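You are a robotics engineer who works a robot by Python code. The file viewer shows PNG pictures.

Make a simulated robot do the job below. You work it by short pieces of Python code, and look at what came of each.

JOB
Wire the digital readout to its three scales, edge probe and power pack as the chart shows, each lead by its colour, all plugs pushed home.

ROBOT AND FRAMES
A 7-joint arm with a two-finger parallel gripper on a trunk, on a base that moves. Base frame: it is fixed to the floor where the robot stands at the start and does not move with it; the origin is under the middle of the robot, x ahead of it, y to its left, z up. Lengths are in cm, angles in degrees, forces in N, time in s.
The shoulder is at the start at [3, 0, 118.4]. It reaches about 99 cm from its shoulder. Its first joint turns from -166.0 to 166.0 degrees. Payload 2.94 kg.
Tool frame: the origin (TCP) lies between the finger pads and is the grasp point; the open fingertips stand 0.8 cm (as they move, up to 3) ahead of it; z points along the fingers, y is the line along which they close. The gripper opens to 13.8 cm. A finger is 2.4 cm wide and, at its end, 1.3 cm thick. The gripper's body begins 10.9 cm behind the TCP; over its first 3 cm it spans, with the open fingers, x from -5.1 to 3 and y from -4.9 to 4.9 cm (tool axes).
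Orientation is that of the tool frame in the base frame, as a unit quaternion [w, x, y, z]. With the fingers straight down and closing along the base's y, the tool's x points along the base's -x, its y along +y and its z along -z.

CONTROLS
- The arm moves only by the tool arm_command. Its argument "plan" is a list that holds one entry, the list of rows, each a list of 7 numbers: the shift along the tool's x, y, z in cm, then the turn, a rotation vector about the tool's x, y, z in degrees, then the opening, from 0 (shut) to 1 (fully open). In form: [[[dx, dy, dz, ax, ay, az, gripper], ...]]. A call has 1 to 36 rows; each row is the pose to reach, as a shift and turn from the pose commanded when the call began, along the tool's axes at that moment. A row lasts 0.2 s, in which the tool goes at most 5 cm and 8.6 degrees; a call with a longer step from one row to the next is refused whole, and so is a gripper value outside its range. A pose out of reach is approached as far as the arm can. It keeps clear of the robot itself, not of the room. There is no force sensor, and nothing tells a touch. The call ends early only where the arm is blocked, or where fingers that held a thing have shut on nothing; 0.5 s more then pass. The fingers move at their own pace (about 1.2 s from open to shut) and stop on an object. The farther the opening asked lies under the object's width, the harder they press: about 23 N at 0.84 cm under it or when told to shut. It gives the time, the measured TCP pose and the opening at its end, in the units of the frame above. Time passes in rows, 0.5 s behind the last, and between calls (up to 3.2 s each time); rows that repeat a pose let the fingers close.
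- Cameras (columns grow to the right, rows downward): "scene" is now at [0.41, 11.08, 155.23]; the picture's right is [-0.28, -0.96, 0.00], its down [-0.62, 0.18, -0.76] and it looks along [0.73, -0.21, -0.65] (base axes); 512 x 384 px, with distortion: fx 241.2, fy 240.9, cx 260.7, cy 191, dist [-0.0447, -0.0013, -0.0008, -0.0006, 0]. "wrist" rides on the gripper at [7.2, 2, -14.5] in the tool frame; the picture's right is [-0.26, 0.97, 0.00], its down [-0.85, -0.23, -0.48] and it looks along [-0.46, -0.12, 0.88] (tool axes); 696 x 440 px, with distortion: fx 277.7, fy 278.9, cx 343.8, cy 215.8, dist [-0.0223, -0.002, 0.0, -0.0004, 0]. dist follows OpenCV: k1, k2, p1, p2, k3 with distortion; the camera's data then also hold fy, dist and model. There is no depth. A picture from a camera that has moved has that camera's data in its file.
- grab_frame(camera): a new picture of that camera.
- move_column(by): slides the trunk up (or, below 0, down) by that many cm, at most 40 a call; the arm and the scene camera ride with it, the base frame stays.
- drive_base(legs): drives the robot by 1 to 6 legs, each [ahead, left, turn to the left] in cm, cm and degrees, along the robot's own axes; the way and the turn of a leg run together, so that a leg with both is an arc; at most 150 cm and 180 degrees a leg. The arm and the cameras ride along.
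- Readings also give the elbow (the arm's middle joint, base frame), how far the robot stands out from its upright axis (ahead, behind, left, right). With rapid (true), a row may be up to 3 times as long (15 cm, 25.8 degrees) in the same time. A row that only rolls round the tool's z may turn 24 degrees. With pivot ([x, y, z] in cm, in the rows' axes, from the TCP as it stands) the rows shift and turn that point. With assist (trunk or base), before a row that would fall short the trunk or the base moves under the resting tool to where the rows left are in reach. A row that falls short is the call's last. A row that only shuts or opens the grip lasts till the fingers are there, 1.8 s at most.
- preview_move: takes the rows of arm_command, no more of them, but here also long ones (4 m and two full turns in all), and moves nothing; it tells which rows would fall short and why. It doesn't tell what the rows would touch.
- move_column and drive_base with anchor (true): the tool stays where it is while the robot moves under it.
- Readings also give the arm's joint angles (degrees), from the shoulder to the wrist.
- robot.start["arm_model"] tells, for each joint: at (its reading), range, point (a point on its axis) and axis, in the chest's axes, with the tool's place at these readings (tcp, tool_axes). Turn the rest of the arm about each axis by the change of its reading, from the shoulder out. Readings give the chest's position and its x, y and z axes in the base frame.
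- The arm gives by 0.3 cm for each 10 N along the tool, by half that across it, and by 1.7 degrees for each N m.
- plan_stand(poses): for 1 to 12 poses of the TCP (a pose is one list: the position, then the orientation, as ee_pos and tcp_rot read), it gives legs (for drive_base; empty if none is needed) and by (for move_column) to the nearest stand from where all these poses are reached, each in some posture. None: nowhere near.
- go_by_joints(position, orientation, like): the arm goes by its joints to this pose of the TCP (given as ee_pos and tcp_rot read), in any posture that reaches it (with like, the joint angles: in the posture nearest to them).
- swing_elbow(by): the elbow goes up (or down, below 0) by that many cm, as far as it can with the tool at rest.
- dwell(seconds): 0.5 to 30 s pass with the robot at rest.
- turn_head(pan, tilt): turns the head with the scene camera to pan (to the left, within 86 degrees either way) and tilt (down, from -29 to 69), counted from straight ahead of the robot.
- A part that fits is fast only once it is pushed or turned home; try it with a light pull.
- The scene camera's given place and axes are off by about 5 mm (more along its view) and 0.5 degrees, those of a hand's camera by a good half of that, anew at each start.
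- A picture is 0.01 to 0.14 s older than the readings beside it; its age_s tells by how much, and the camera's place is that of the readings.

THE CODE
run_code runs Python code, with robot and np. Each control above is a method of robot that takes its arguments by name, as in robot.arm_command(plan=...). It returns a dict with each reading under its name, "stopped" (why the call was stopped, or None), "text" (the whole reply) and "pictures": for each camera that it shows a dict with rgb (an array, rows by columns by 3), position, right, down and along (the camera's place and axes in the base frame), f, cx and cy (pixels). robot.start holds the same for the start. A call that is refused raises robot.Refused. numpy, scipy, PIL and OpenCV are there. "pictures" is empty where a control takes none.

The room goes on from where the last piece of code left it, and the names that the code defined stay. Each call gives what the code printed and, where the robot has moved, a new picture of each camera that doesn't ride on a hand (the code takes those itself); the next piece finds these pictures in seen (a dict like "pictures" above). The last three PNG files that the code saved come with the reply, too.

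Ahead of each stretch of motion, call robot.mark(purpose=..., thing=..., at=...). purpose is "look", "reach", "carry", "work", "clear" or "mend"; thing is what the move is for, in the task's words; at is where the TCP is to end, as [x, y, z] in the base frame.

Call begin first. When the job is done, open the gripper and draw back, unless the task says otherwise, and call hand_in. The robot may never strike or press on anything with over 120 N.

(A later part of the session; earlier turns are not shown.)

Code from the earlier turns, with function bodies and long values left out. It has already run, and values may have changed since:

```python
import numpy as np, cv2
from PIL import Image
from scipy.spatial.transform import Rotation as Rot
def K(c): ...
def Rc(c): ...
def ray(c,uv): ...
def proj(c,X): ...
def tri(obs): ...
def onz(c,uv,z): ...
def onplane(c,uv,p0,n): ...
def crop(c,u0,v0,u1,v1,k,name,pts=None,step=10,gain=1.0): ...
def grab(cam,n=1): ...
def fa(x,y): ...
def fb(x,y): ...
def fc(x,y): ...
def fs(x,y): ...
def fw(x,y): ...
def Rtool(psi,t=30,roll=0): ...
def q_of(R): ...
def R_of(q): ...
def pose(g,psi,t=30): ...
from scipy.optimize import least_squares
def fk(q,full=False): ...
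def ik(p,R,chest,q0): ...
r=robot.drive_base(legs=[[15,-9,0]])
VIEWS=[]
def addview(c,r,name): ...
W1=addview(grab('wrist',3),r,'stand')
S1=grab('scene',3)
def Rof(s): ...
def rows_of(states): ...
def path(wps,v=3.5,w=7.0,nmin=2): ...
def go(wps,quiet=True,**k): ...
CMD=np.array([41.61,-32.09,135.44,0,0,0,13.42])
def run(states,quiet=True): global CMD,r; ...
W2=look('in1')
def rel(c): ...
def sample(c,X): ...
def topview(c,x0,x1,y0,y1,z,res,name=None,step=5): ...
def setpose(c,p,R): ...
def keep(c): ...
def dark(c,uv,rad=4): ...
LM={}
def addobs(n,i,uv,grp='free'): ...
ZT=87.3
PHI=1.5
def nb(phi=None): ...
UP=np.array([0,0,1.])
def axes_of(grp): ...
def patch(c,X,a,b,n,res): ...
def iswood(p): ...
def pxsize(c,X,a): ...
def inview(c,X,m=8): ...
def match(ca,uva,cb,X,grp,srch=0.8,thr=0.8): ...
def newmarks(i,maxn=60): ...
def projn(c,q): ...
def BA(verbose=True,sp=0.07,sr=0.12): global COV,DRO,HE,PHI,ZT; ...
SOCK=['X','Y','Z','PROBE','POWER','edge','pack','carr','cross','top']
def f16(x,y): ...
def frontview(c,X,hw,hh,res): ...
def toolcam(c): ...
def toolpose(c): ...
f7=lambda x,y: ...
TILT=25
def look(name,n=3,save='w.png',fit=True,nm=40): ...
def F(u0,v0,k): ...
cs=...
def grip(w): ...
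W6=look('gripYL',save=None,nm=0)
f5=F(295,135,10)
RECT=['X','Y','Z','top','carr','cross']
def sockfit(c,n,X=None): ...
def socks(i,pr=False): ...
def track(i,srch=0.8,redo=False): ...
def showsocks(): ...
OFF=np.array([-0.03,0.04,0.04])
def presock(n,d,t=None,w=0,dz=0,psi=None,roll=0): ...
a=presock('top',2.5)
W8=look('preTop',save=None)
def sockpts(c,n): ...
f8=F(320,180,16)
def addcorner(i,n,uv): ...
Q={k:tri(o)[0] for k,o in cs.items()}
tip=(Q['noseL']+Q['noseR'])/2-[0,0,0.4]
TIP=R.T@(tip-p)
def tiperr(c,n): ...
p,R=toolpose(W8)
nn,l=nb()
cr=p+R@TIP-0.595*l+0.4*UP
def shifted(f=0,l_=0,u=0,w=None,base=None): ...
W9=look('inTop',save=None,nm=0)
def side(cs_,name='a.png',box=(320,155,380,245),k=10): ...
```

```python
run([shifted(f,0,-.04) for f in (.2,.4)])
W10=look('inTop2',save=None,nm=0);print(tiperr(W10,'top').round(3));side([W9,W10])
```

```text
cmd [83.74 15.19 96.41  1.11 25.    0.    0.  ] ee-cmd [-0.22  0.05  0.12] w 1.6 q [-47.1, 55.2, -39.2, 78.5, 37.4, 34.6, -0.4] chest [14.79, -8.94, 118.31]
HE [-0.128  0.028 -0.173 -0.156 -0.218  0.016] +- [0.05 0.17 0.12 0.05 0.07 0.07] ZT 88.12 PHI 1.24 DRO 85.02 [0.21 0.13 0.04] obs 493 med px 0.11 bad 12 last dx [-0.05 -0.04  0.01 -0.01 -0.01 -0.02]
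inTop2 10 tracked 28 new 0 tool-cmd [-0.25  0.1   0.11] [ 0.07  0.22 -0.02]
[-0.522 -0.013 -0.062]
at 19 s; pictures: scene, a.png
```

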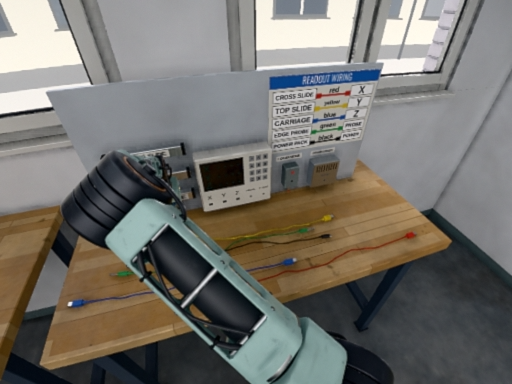

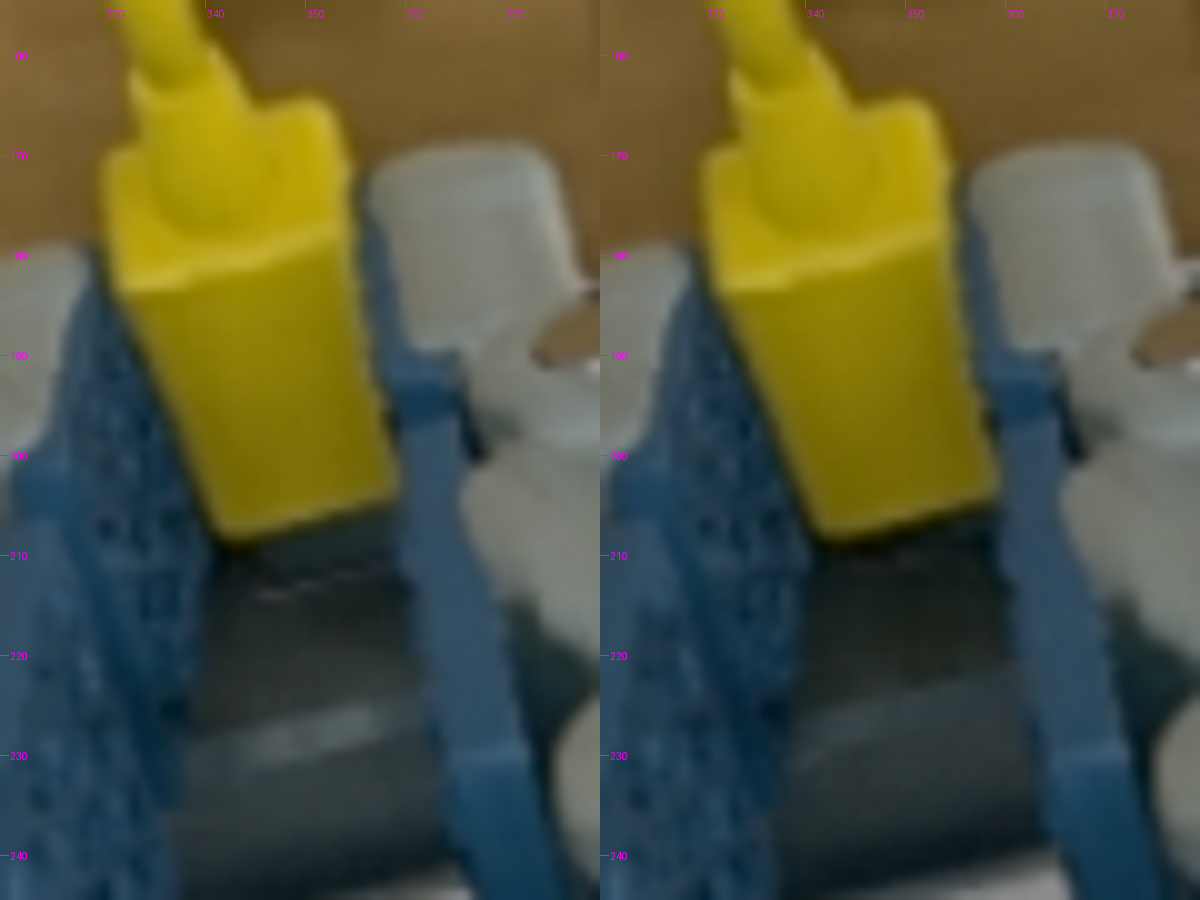

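```python
run([shifted(f,0,-.06) for f in (.35,.7,.95)])
W11=look('homeTop',save=None,nm=0);print(tiperr(W11,'top').round(3));side([W10,W11])
```

```text
cmd [84.69 15.21 96.35  1.11 25.    0.    0.  ] ee-cmd [-0.51 -0.04  0.21] w 1.6 q [-46.0, 56.3, -39.1, 75.9, 37.2, 36.3, 0.1] chest [14.82, -9.06, 118.44]
HE [-0.122  0.024 -0.177 -0.152 -0.232  0.035] +- [0.05 0.17 0.12 0.05 0.07 0.07] ZT 88.12 PHI 1.21 DRO 85.01 [0.21 0.12 0.04] obs 520 med px 0.11 bad 13 last dx [-0.03  0.06 -0.03  0.04  0.05 -0.  ]
homeTop 11 tracked 24 new 0 tool-cmd [-0.52  0.07  0.2 ] [ 0.15  0.58 -0.  ]
[-1.181 -0.007 -0.059]
at 20 s; pictures: scene, a.png
```

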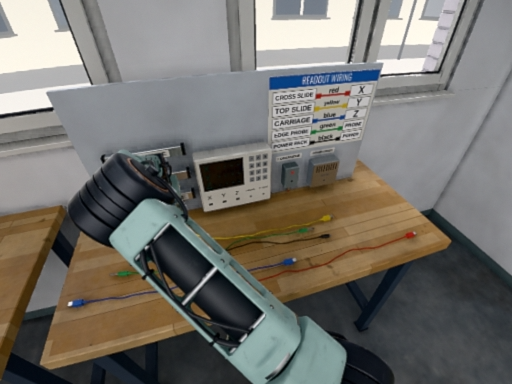

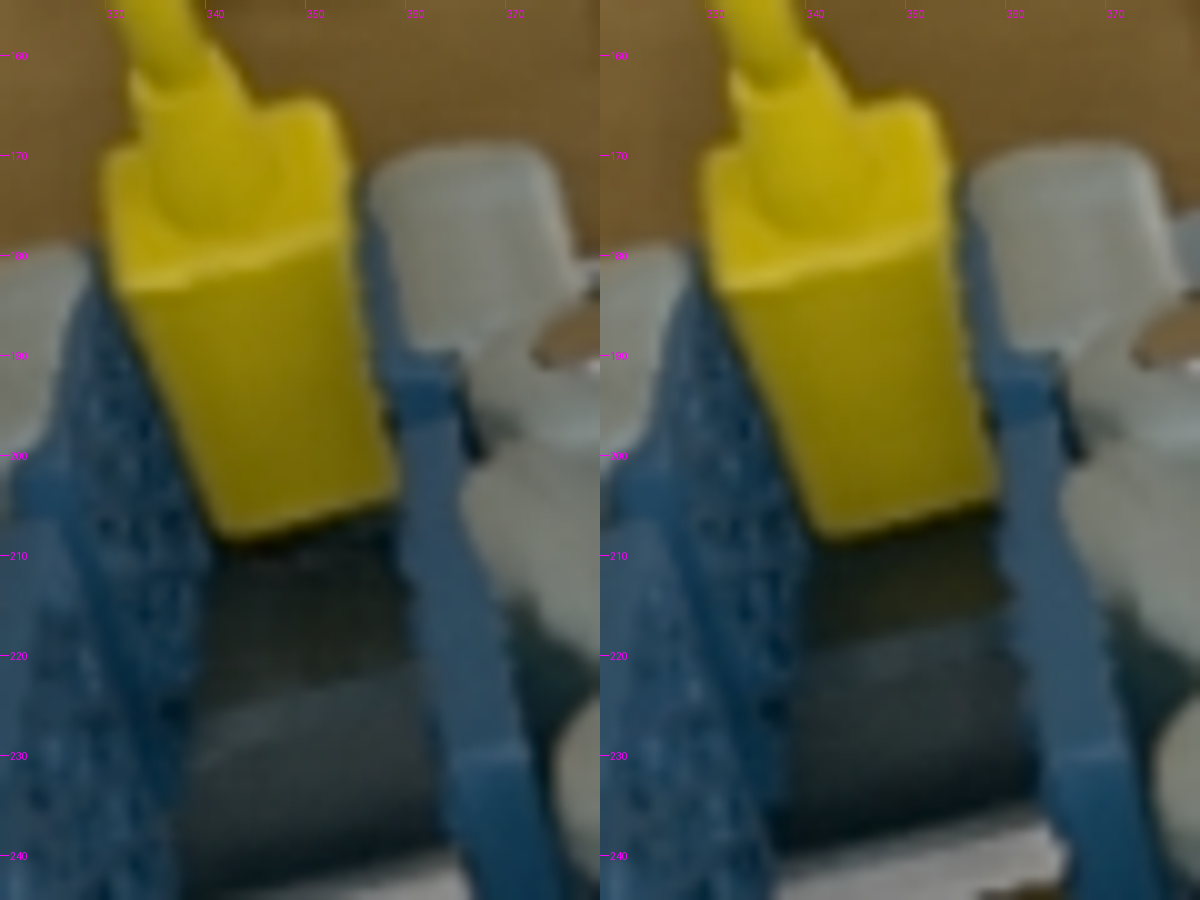

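```python
run([shifted(-.35,0,.06),shifted(-.62,0,.13)])
W12=look('pullTop',save=None,nm=0);print(tiperr(W12,'top').round(3));side([W11,W12])
S=grab('scene',3);print(onz(S,(328,218),ZT+.7))
```

```text
cmd [84.07 15.2  96.48  1.11 25.    0.    0.  ] ee-cmd [ 0.08 -0.03  0.05] w 1.6 q [-47.2, 56.3, -40.6, 77.1, 39.2, 35.6, -1.1] chest [14.78, -8.9, 118.42]
HE [-0.123  0.03  -0.174 -0.15  -0.223  0.028] +- [0.05 0.17 0.12 0.05 0.07 0.07] ZT 88.13 PHI 1.23 DRO 85.01 [0.21 0.12 0.04] obs 549 med px 0.12 bad 14 last dx [ 0.05 -0.04  0.01  0.    0.03 -0.  ]
pullTop 12 tracked 26 new 0 tool-cmd [0.06 0.1  0.04] [ 0.15  0.04 -0.04]
[-1.174 -0.014 -0.062]
[ 68.43109674 -39.72569447  88.82722398]
at 20 s; pictures: scene, a.png
```

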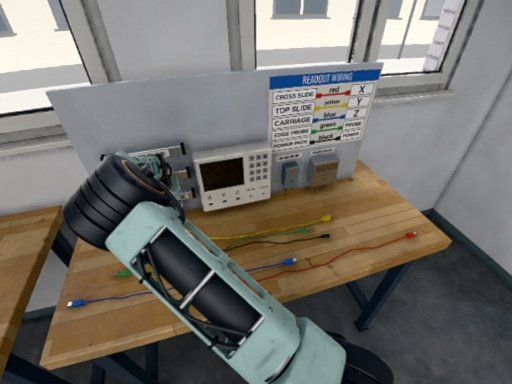

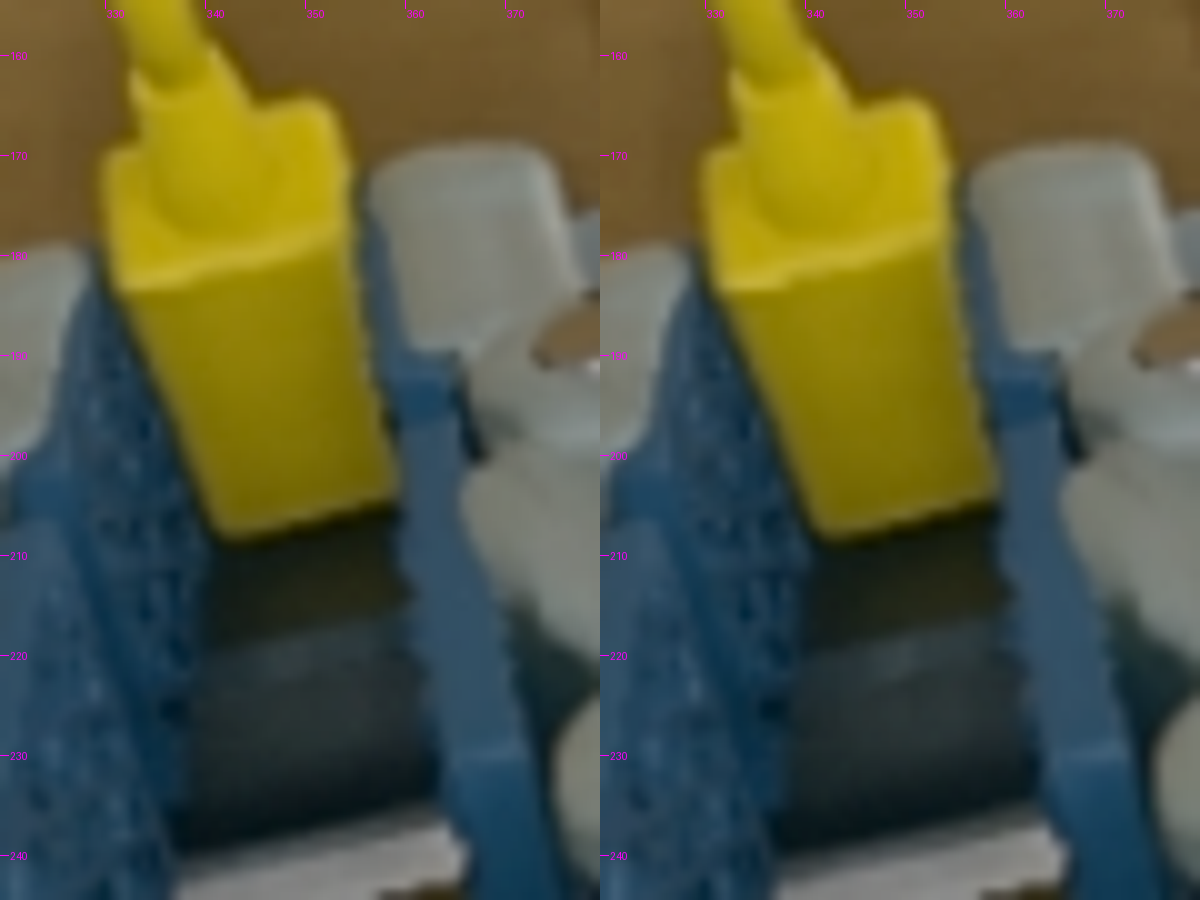

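```python
SD=np.zeros(6)
def applyS(c,d): setpose(c,c['rp']+c['rR']@d[:3],c['rR']@Rot.from_rotvec(np.radians(d[3:])).as_matrix())
def regS(c,srch=1.5):
    keep(c);applyS(c,SD);d=SD.copy()
    for sr in (srch,0.6):
        O=[]
        for n,L in LM.items():
            if len(L['obs'])<2: continue
            j=next(iter(L['obs']));uv=match(VIEWS[j],L['obs'][j],c,L['X'],L['grp'],sr,0.88)
            if uv is not None: O.append((L['X'],uv))
        X=np.array([o[0] for o in O]);U=np.array([o[1] for o in O])
        def f(d): applyS(c,d);return np.r_[((proj(c,X)-U)/.3).ravel(),(d-SD)/(0.5 if not SD.any() else .12)]
        s=least_squares(f,d,loss='cauchy');d=s.x;applyS(c,d)
    print(len(O),d.round(2),np.median(np.abs(s.fun))*.3);return d
SD=regS(S1)
def scene(name='b.png'):
    c=grab('scene',3);keep(c);applyS(c,SD);topview(c,44,92,-80,52,ZT+.6,0.09,name);return c
S=scene()
```

```text
10 [ 0.01  0.18  0.94 -0.36  0.12 -0.21] 0.09468790387042435
at 20 s; pictures: b.png
```

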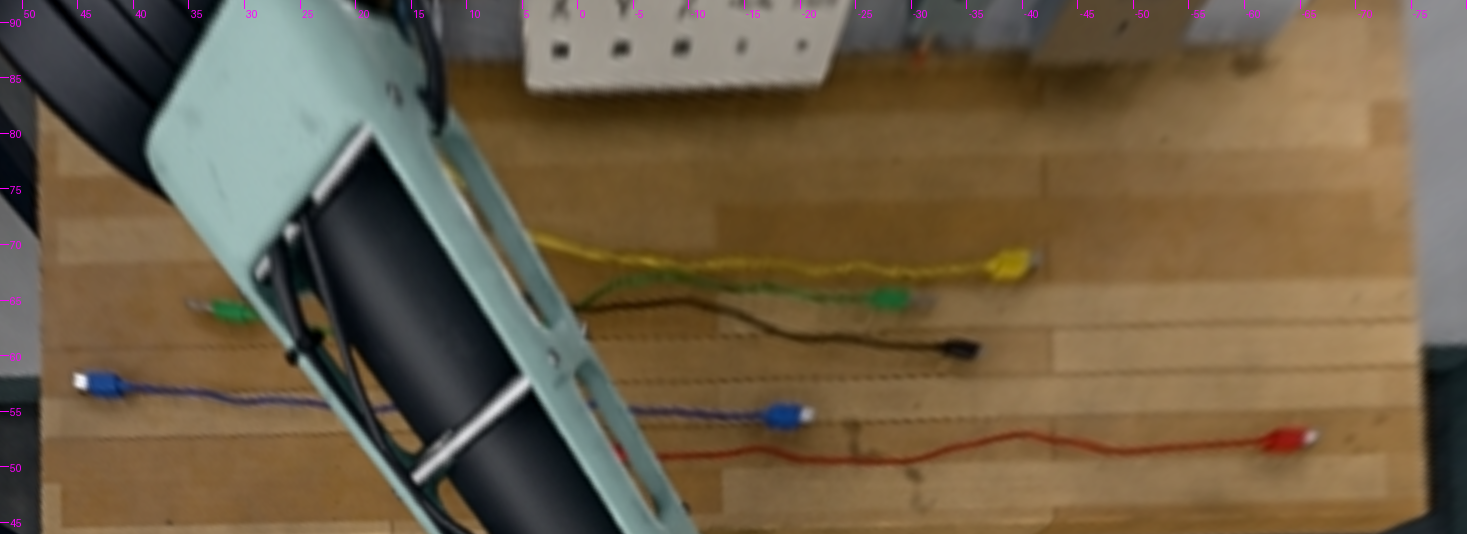

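```python
print(S['rp'],S1['rp'],S['rR'].round(4),S1['rR'].round(4))
ims=[topview(c,44,95,-82,52,ZT,0.1,None,10) for c in (S1,W1)]
Image.fromarray(np.vstack([np.array(i) for i in ims])).save('a.png')
crop(S1,90,130,350,230,5,'b.png',pts=proj(S1,[LM[n]['X'] for n in SOCK]),step=20);
```

```text
[ 15.34   2.06 155.17] [ 15.3    2.07 155.23] [[-0.2775 -0.6205  0.7334]
 [-0.9607  0.1792 -0.2118]
 [-0.     -0.7634 -0.6459]] [[-2.773e-01 -6.208e-01  7.333e-01]
 [-9.608e-01  1.792e-01 -2.116e-01]
 [-1.000e-04 -7.632e-01 -6.461e-01]]
at 20 s; pictures: a.png, b.png
```

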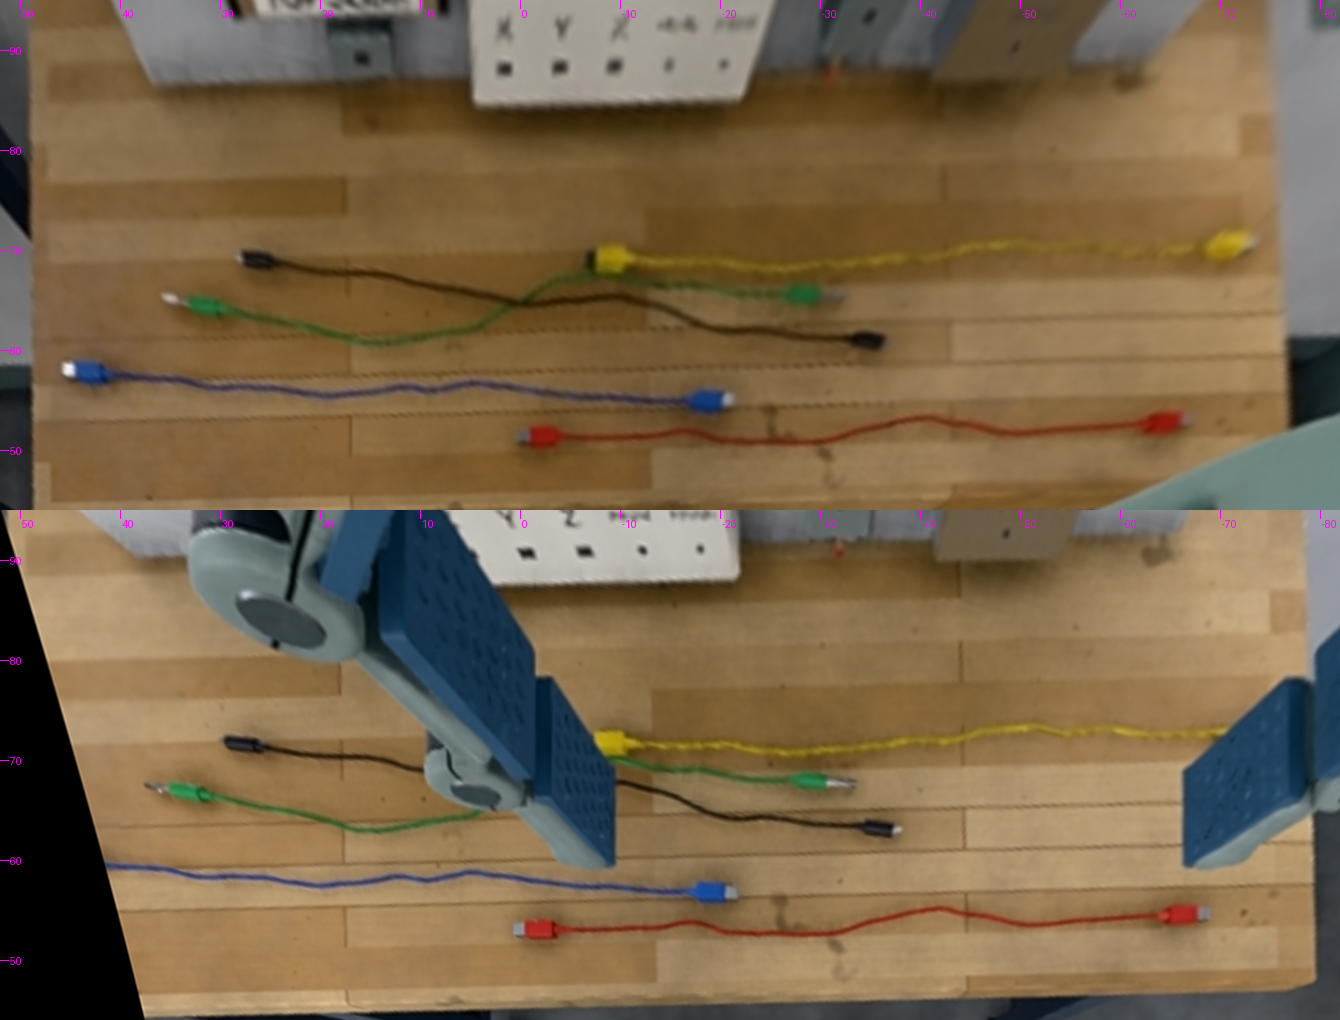

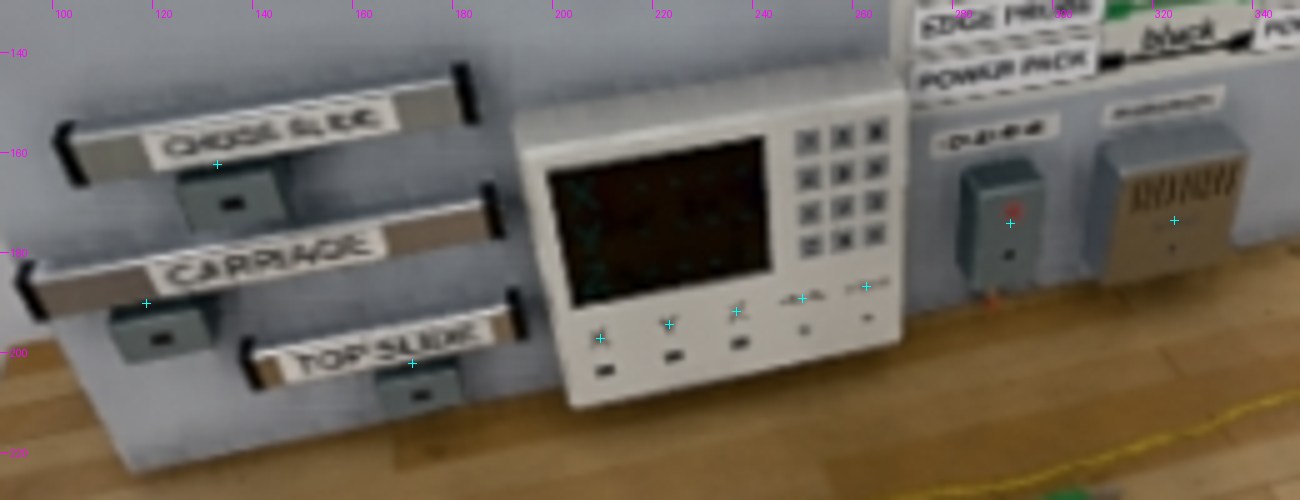

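```python
ff=F(90,130,5)
U=np.array([ff(*p) for p in [(604,370),(674,356),(740,343),(804,330),(867,318),(1009,254),(1172,248),(161,339),(233,203),(421,395)]]);X=np.array([LM[n]['X'] for n in SOCK])
def f(d): applyS(S1,d);return np.r_[((proj(S1,X)-U)/.3).ravel(),d/0.7]
SD=least_squares(f,np.zeros(6)).x;print(SD.round(2));SD=regS(S1,0.6);S=scene()
```

```text
[ 0.29 -0.49 -0.55  0.68 -0.11  0.09]
79 [ 0.39 -0.51 -0.51  0.73 -0.19  0.07] 0.10860312717294107
at 20 s; pictures: b.png
```

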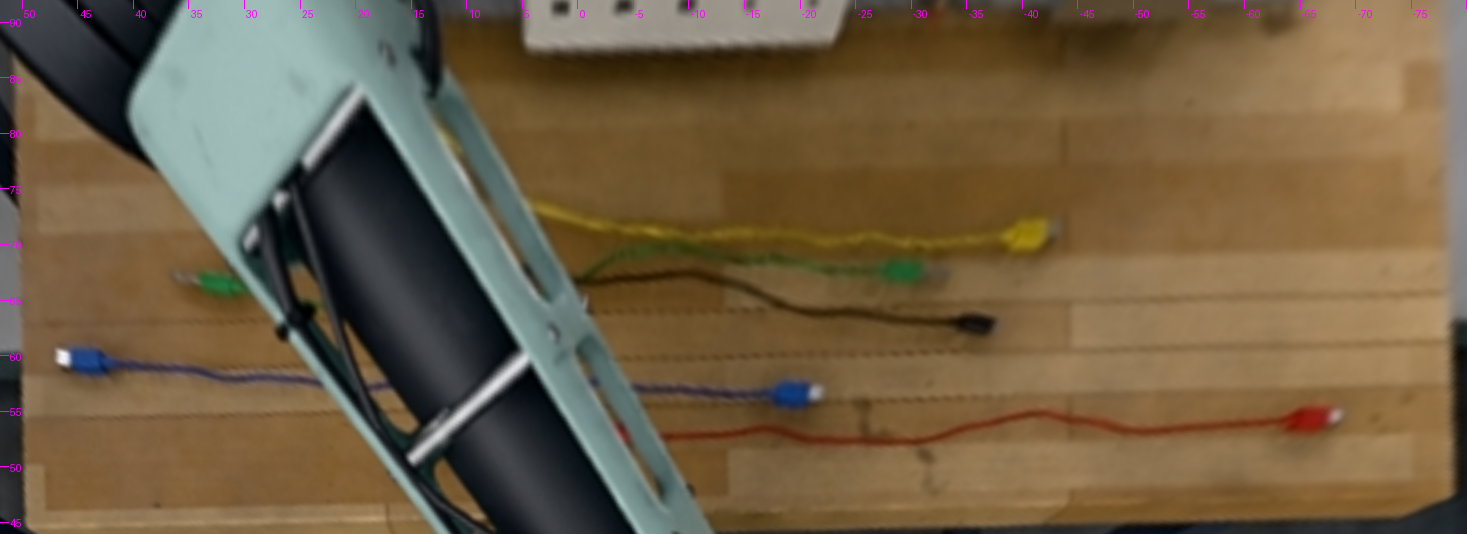

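```python
def hv(psi): return np.array([np.cos(np.radians(psi)),np.sin(np.radians(psi)),0])
def over(front,psi,h,back=2.5,w=3.2):
    # TCP state for a plug whose body's front face centre is at front (x,y); h = TCP height over the bench
    return np.r_[np.array([front[0],front[1],ZT+h])-back*hv(psi),psi,TILT,0,w]
def fl(a): return [round(float(x),1) for x in a[:3]]
robot.mark(purpose='clear',thing='yellow plug in the top slide',at=fl(shifted(-2,0,3.5)))
grip(3.2)
tg=over((71.1,-42.2),-81,7.2,3.2)
robot.mark(purpose='reach',thing='yellow lead, other plug',at=fl(tg))
go([shifted(-1.8,0,3.2),[75,4,103,-12,TILT,0,3.2],[71,-30,101,-50,TILT,0,3.2]]);Wa=look('toYR',save='a.png')
go([tg]);Wb=look('hoverYR')
crop(Wb,300,110,390,200,12,'c.png');
```

```text
cmd [84.07 15.2  96.48  1.11 25.    0.    3.2 ] ee-cmd [ 0.01 -0.08  0.1 ] w 3.2 q [-47.2, 56.2, -40.5, 77.3, 39.2, 35.4, -1.3] chest [14.77, -8.9, 118.43]
cmd [ 71.  -30.  101.  -50.   25.    0.    3.2] ee-cmd [-0.01  0.03  0.02] w 3.2 q [-26.9, 42.4, -56.2, 106.6, 42.1, 30.2, 1.5] chest [14.84, -9.03, 118.42]
HE [-0.103  0.05  -0.135 -0.144 -0.254  0.046] +- [0.04 0.15 0.11 0.05 0.06 0.06] ZT 88.14 PHI 1.19 DRO 85.03 [0.2  0.11 0.04] obs 592 med px 0.12 bad 16 last dx [ 0.01 -0.08 -0.09  0.06  0.05 -0.02]
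toYR 13 tracked 32 new 8 tool-cmd [ 0.08 -0.03  0.03] [-0.2   0.14  0.05]
cmd [ 70.6  -39.04  95.33 -81.    25.     0.     3.2 ] ee-cmd [-0.1  -0.16  0.02] w 3.2 q [-18.1, 61.8, -61.3, 91.8, 45.6, 41.7, 30.1] chest [14.84, -9.03, 118.42]
HE [-0.116  0.128 -0.147 -0.141 -0.235  0.02 ] +- [0.03 0.15 0.11 0.04 0.06 0.05] ZT 88.23 PHI 1.22 DRO 85.05 [0.19 0.11 0.04] obs 612 med px 0.12 bad 17 last dx [-0.08 -0.07 -0.02  0.01  0.08 -0.01]
hoverYR 14 tracked 17 new 8 tool-cmd [ 0.06 -0.12  0.02] [0.23 0.29 0.09]
at 26 s; pictures: scene, a.png, w.png, c.png
```

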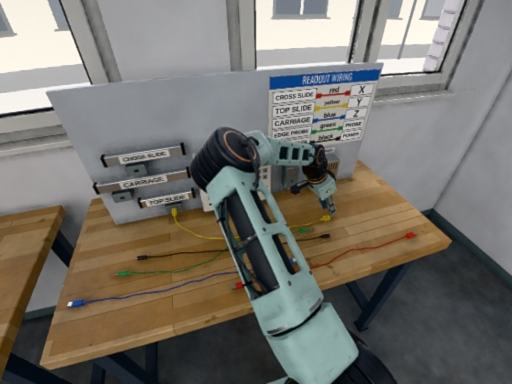

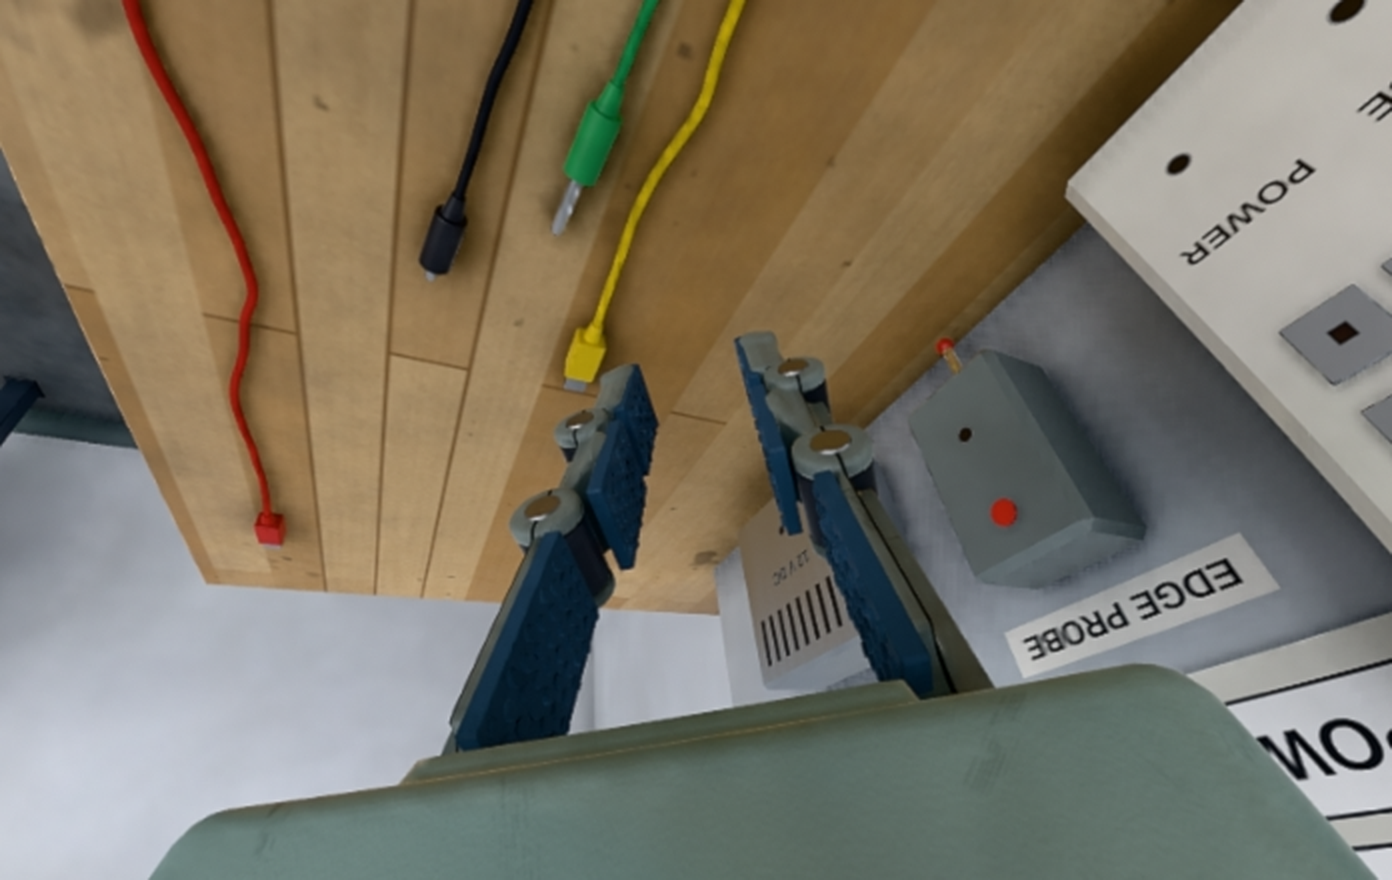

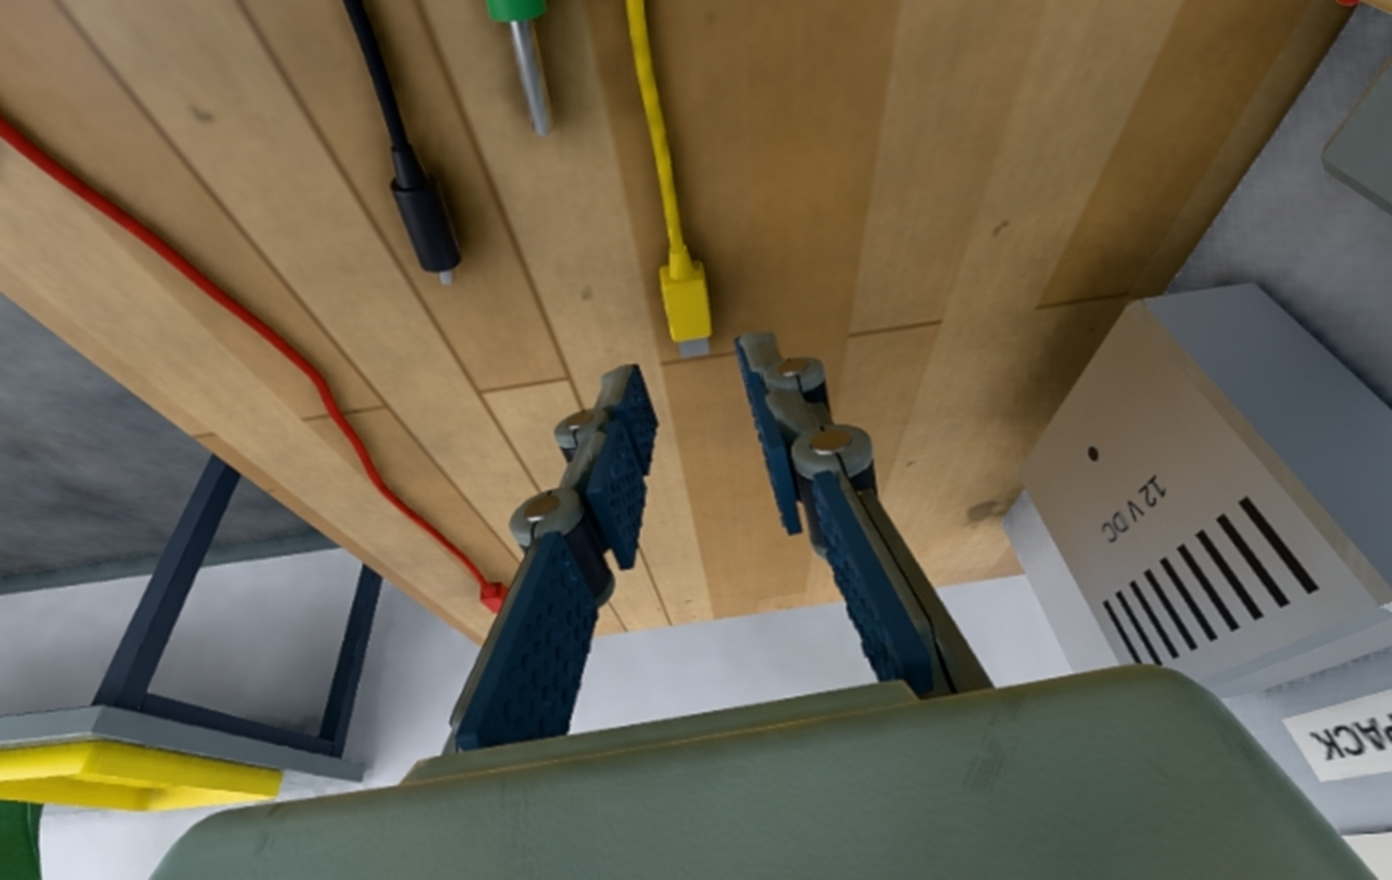

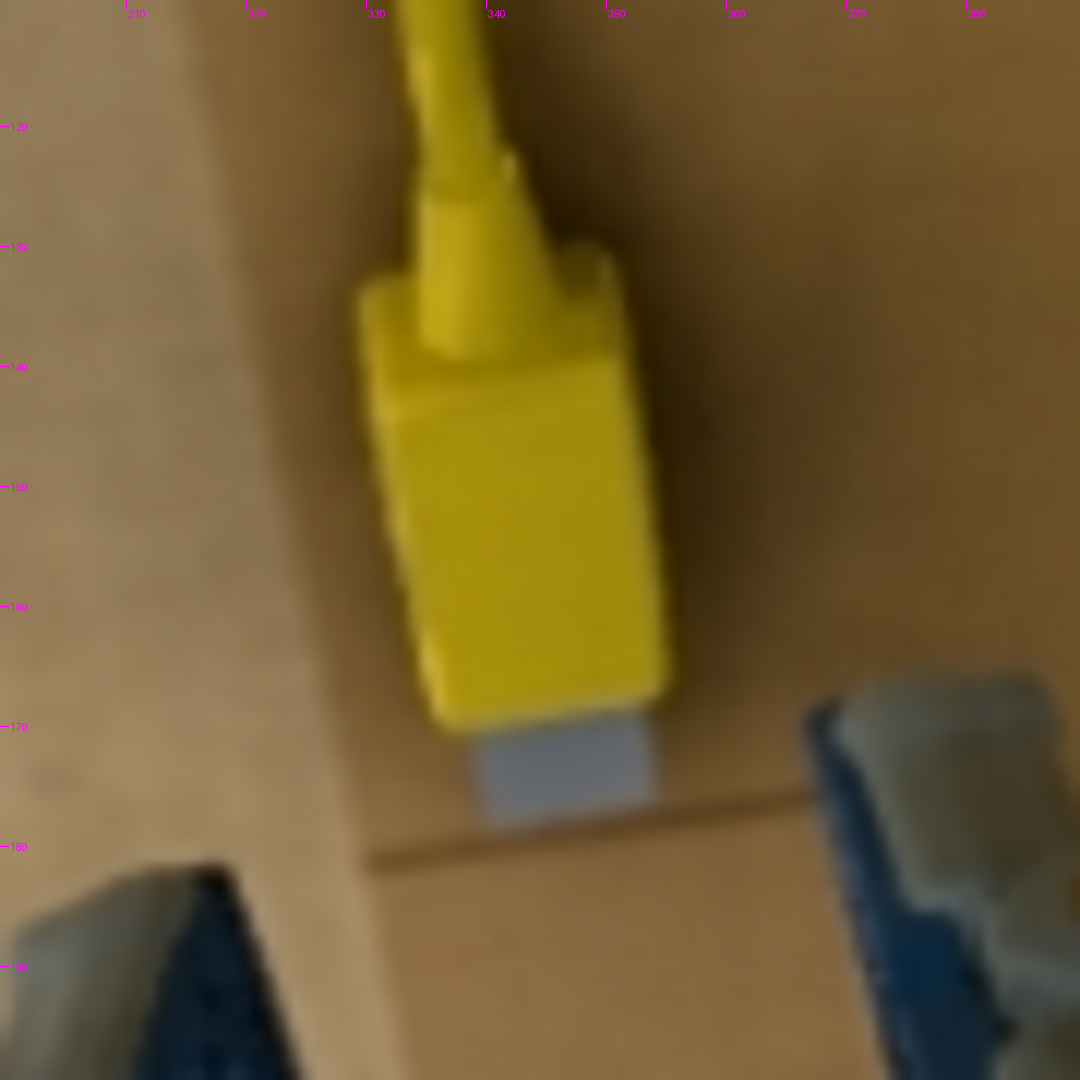

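```python
PM={'noseL':(1.18,.6,.41),'noseR':(1.18,-.6,.41),'ftL':(0,.79,.685),'ftR':(0,-.79,.685),'rtL':(-2.72,.79,.7),'rtR':(-2.72,-.79,.7),'rbL':(-2.68,.79,-.62),'rbR':(-2.68,-.79,-.62)}
def fitplug(obs,x0,free=False):
    def pose_(p): return np.array([p[0],p[1],ZT+.69+p[3]]),Rot.from_euler('ZYX',[p[2],p[4],p[5]],degrees=True).as_matrix()
    def f(p):
        o,R=pose_(p);return np.r_[np.concatenate([(proj(c,o+R@np.array(PM[k]))[0]-uv)/(.3 if k[0] in'nf' else .6) for c,d in obs for k,uv in d.items()]),p[3:]/(np.array([1,20,20.]) if free else 1e-3)]
    s=least_squares(f,np.r_[x0,0,0,0]);print('plug',s.x.round(2),'rms',np.sqrt(np.mean(s.fun**2)).round(2));return s.x
def picks(f,**k): return {a:np.array(f(*b)) for a,b in k.items()}
ob=[(Wb,picks(F(300,110,12),noseL=(662,803),noseR=(487,832),ftL=(672,697),ftR=(438,738),rtL=(627,355),rtR=(372,395),rbL=(612,238),rbR=(357,282)))]
pl=fitplug(ob,[71,-42,-81]);fitplug(ob,[71,-42,-81],True)
def descend(pl,c,h=3.2,back=2.5,w=3.2):
    p,R=toolpose(c);tg=over(pl[:2],pl[2],h,back,w);tg[:3]-=p-c['cmd'][:3];go([tg],v=2.0)
def plugpts(c,pl): return proj(c,[np.array([pl[0],pl[1],ZT+.69])+Rot.from_euler('Z',pl[2],degrees=True).apply(v) for v in PM.values()])
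crop(Wa,270,150,320,205,12,'b.png',pts=plugpts(Wa,pl))
descend(pl,Wb);Wc=look('atYR',save=None,nm=0);crop(Wc,295,135,400,245,10,'a.png',pts=plugpts(Wc,pl),gain=1.3);
```

```text
plug [ 70.92 -41.64 -87.61   0.    -0.     0.  ] rms 0.72
plug [ 70.93 -41.78 -87.49  -0.13  -2.23   0.51] rms 0.41
cmd [ 70.76 -39.02  91.41 -87.61  25.     0.     3.2 ] ee-cmd [-0.1  -0.1   0.09] w 3.2 q [-17.7, 68.6, -61.7, 88.4, 48.5, 43.5, 38.1] chest [14.84, -9.03, 118.41]
HE [-0.113  0.135 -0.149 -0.14  -0.237  0.023] +- [0.03 0.15 0.11 0.04 0.06 0.05] ZT 88.25 PHI 1.22 DRO 85.05 [0.19 0.1  0.03] obs 634 med px 0.12 bad 17 last dx [ 0.02 -0.01 -0.1   0.02 -0.03 -0.  ]
atYR 15 tracked 18 new 0 tool-cmd [ 0.04 -0.14  0.01] [ 0.2   0.17 -0.06]
at 28 s; pictures: scene, b.png, a.png
```

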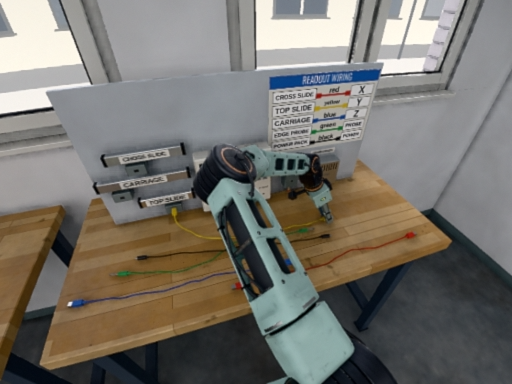

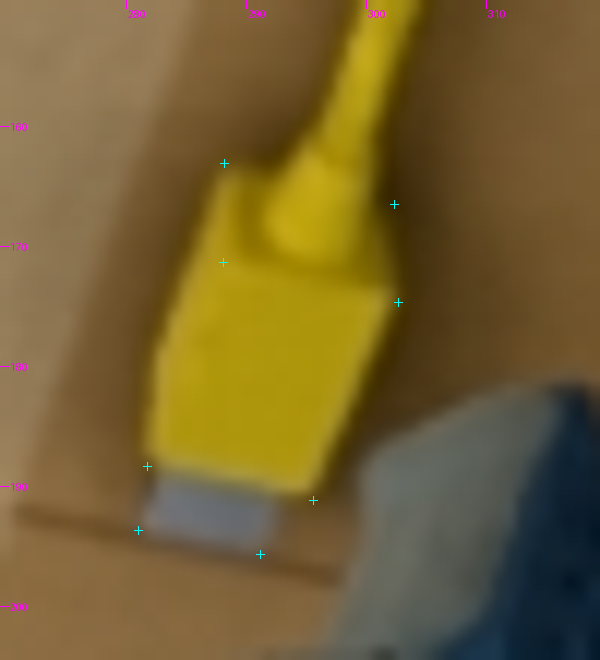

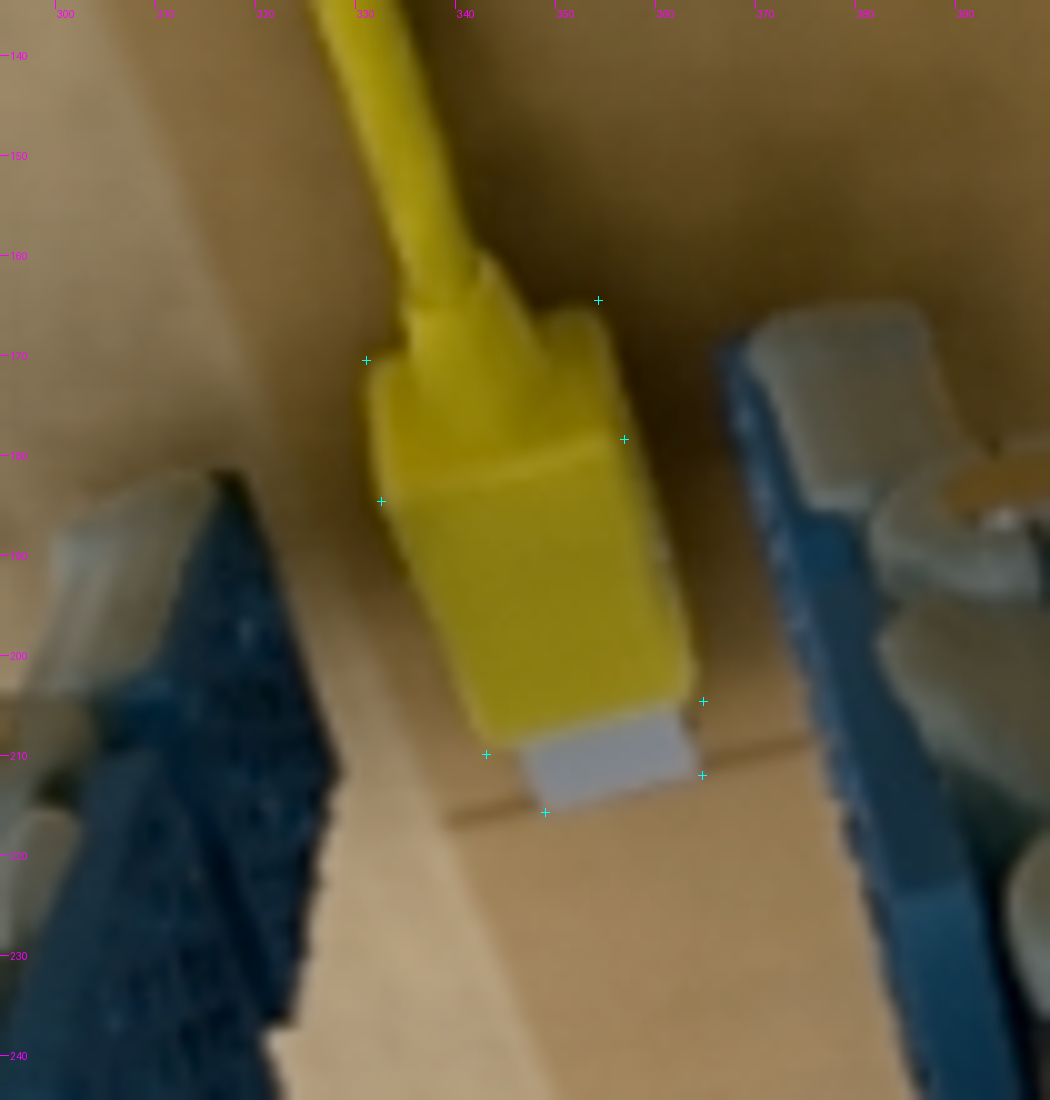

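```python
ob.append((Wc,picks(f5,noseL=(700,770),noseR=(545,811),ftL=(700,697),ftR=(486,752),rtL=(624,436),rtR=(383,500))))
pl=fitplug(ob,pl[:3]);fitplug(ob,pl[:3],True)
grip(0);Wg=look('gripYR',save=None,fit=False)
def settip(pl,c,L=1.18,h=.69):
    global TIP
    p,R=toolpose(c);TIP=R.T@(np.array([pl[0],pl[1],ZT+h])+L*hv(pl[2])-p);print('TIP',TIP.round(3))
settip(pl,Wc)
Q={k:tri(o)[0] for k,o in cs.items()};p,R=toolpose(W6);tip=(Q['noseL']+Q['noseR'])/2-[0,0,0.4];print('first plug',R.T@(tip-p),tip[2]-ZT)
assert 1.45<r['gripper_width']<1.75
robot.mark(purpose='carry',thing='yellow lead to socket Y',at=fl(presock('Y',-1.18)))
a=presock('Y',3.0,dz=.5);a[1]-=1.0;a[3]=-3
go([[71.5,-37.5,96,-82,TILT,0,0],[76,-24,101,-42,TILT,0,0],[77.5,-11,99.5,-14,TILT,0,0],a,presock('Y',1.0)])
Wd=look('preY');print(tiperr(Wd,'Y').round(3))
def nosept(c): 
    p,R=toolpose(c);h=R@np.array([-np.cos(np.radians(TILT)),0,np.sin(np.radians(TILT))]);return proj(c,p+R@TIP-.6*R[:,1]+.41*np.cross(h,R[:,1]))
side([Wg,Wd],'b.png');crop(Wd,320,180,380,250,16,'a.png',pts=np.r_[sockpts(Wd,'Y'),nosept(Wd)],gain=1.3);
```

```text
plug [ 70.92 -41.62 -87.58  -0.    -0.    -0.  ] rms 0.69
plug [ 7.092e+01 -4.172e+01 -8.762e+01 -8.000e-02 -8.300e-01 -2.900e-01] rms 0.59
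cmd [ 70.76 -39.02  91.41 -87.61  25.     0.     0.  ] ee-cmd [-0.1  -0.1   0.08] w 1.6 q [-17.7, 68.6, -61.7, 88.4, 48.5, 43.5, 38.1] chest [14.85, -9.03, 118.41]
TIP [-2.265  0.027  3.78 ]
first plug [-2.28636293 -0.07849885  4.03138488] 0.6969175912665548
cmd [80.51 -3.78 96.89  1.22 25.    0.    0.  ] ee-cmd [ 0.   -0.02 -0.05] w 1.6 q [-26.5, 41.4, -28.6, 98.7, 43.0, 23.5, -29.6] chest [14.85, -9.03, 118.44]
HE [-0.113  0.143 -0.15  -0.138 -0.234  0.026] +- [0.03 0.15 0.11 0.04 0.05 0.05] ZT 88.25 PHI 1.17 DRO 85.05 [0.19 0.09 0.03] obs 679 med px 0.12 bad 25 last dx [ 0.02 -0.01  0.02  0.03  0.03 -0.01]
preY 16 tracked 40 new 6 tool-cmd [-0.01  0.07  0.02] [ 0.28  0.07 -0.16]
[ 0.99  -0.027  0.028]
at 33 s; pictures: scene, w.png, b.png, a.png
```

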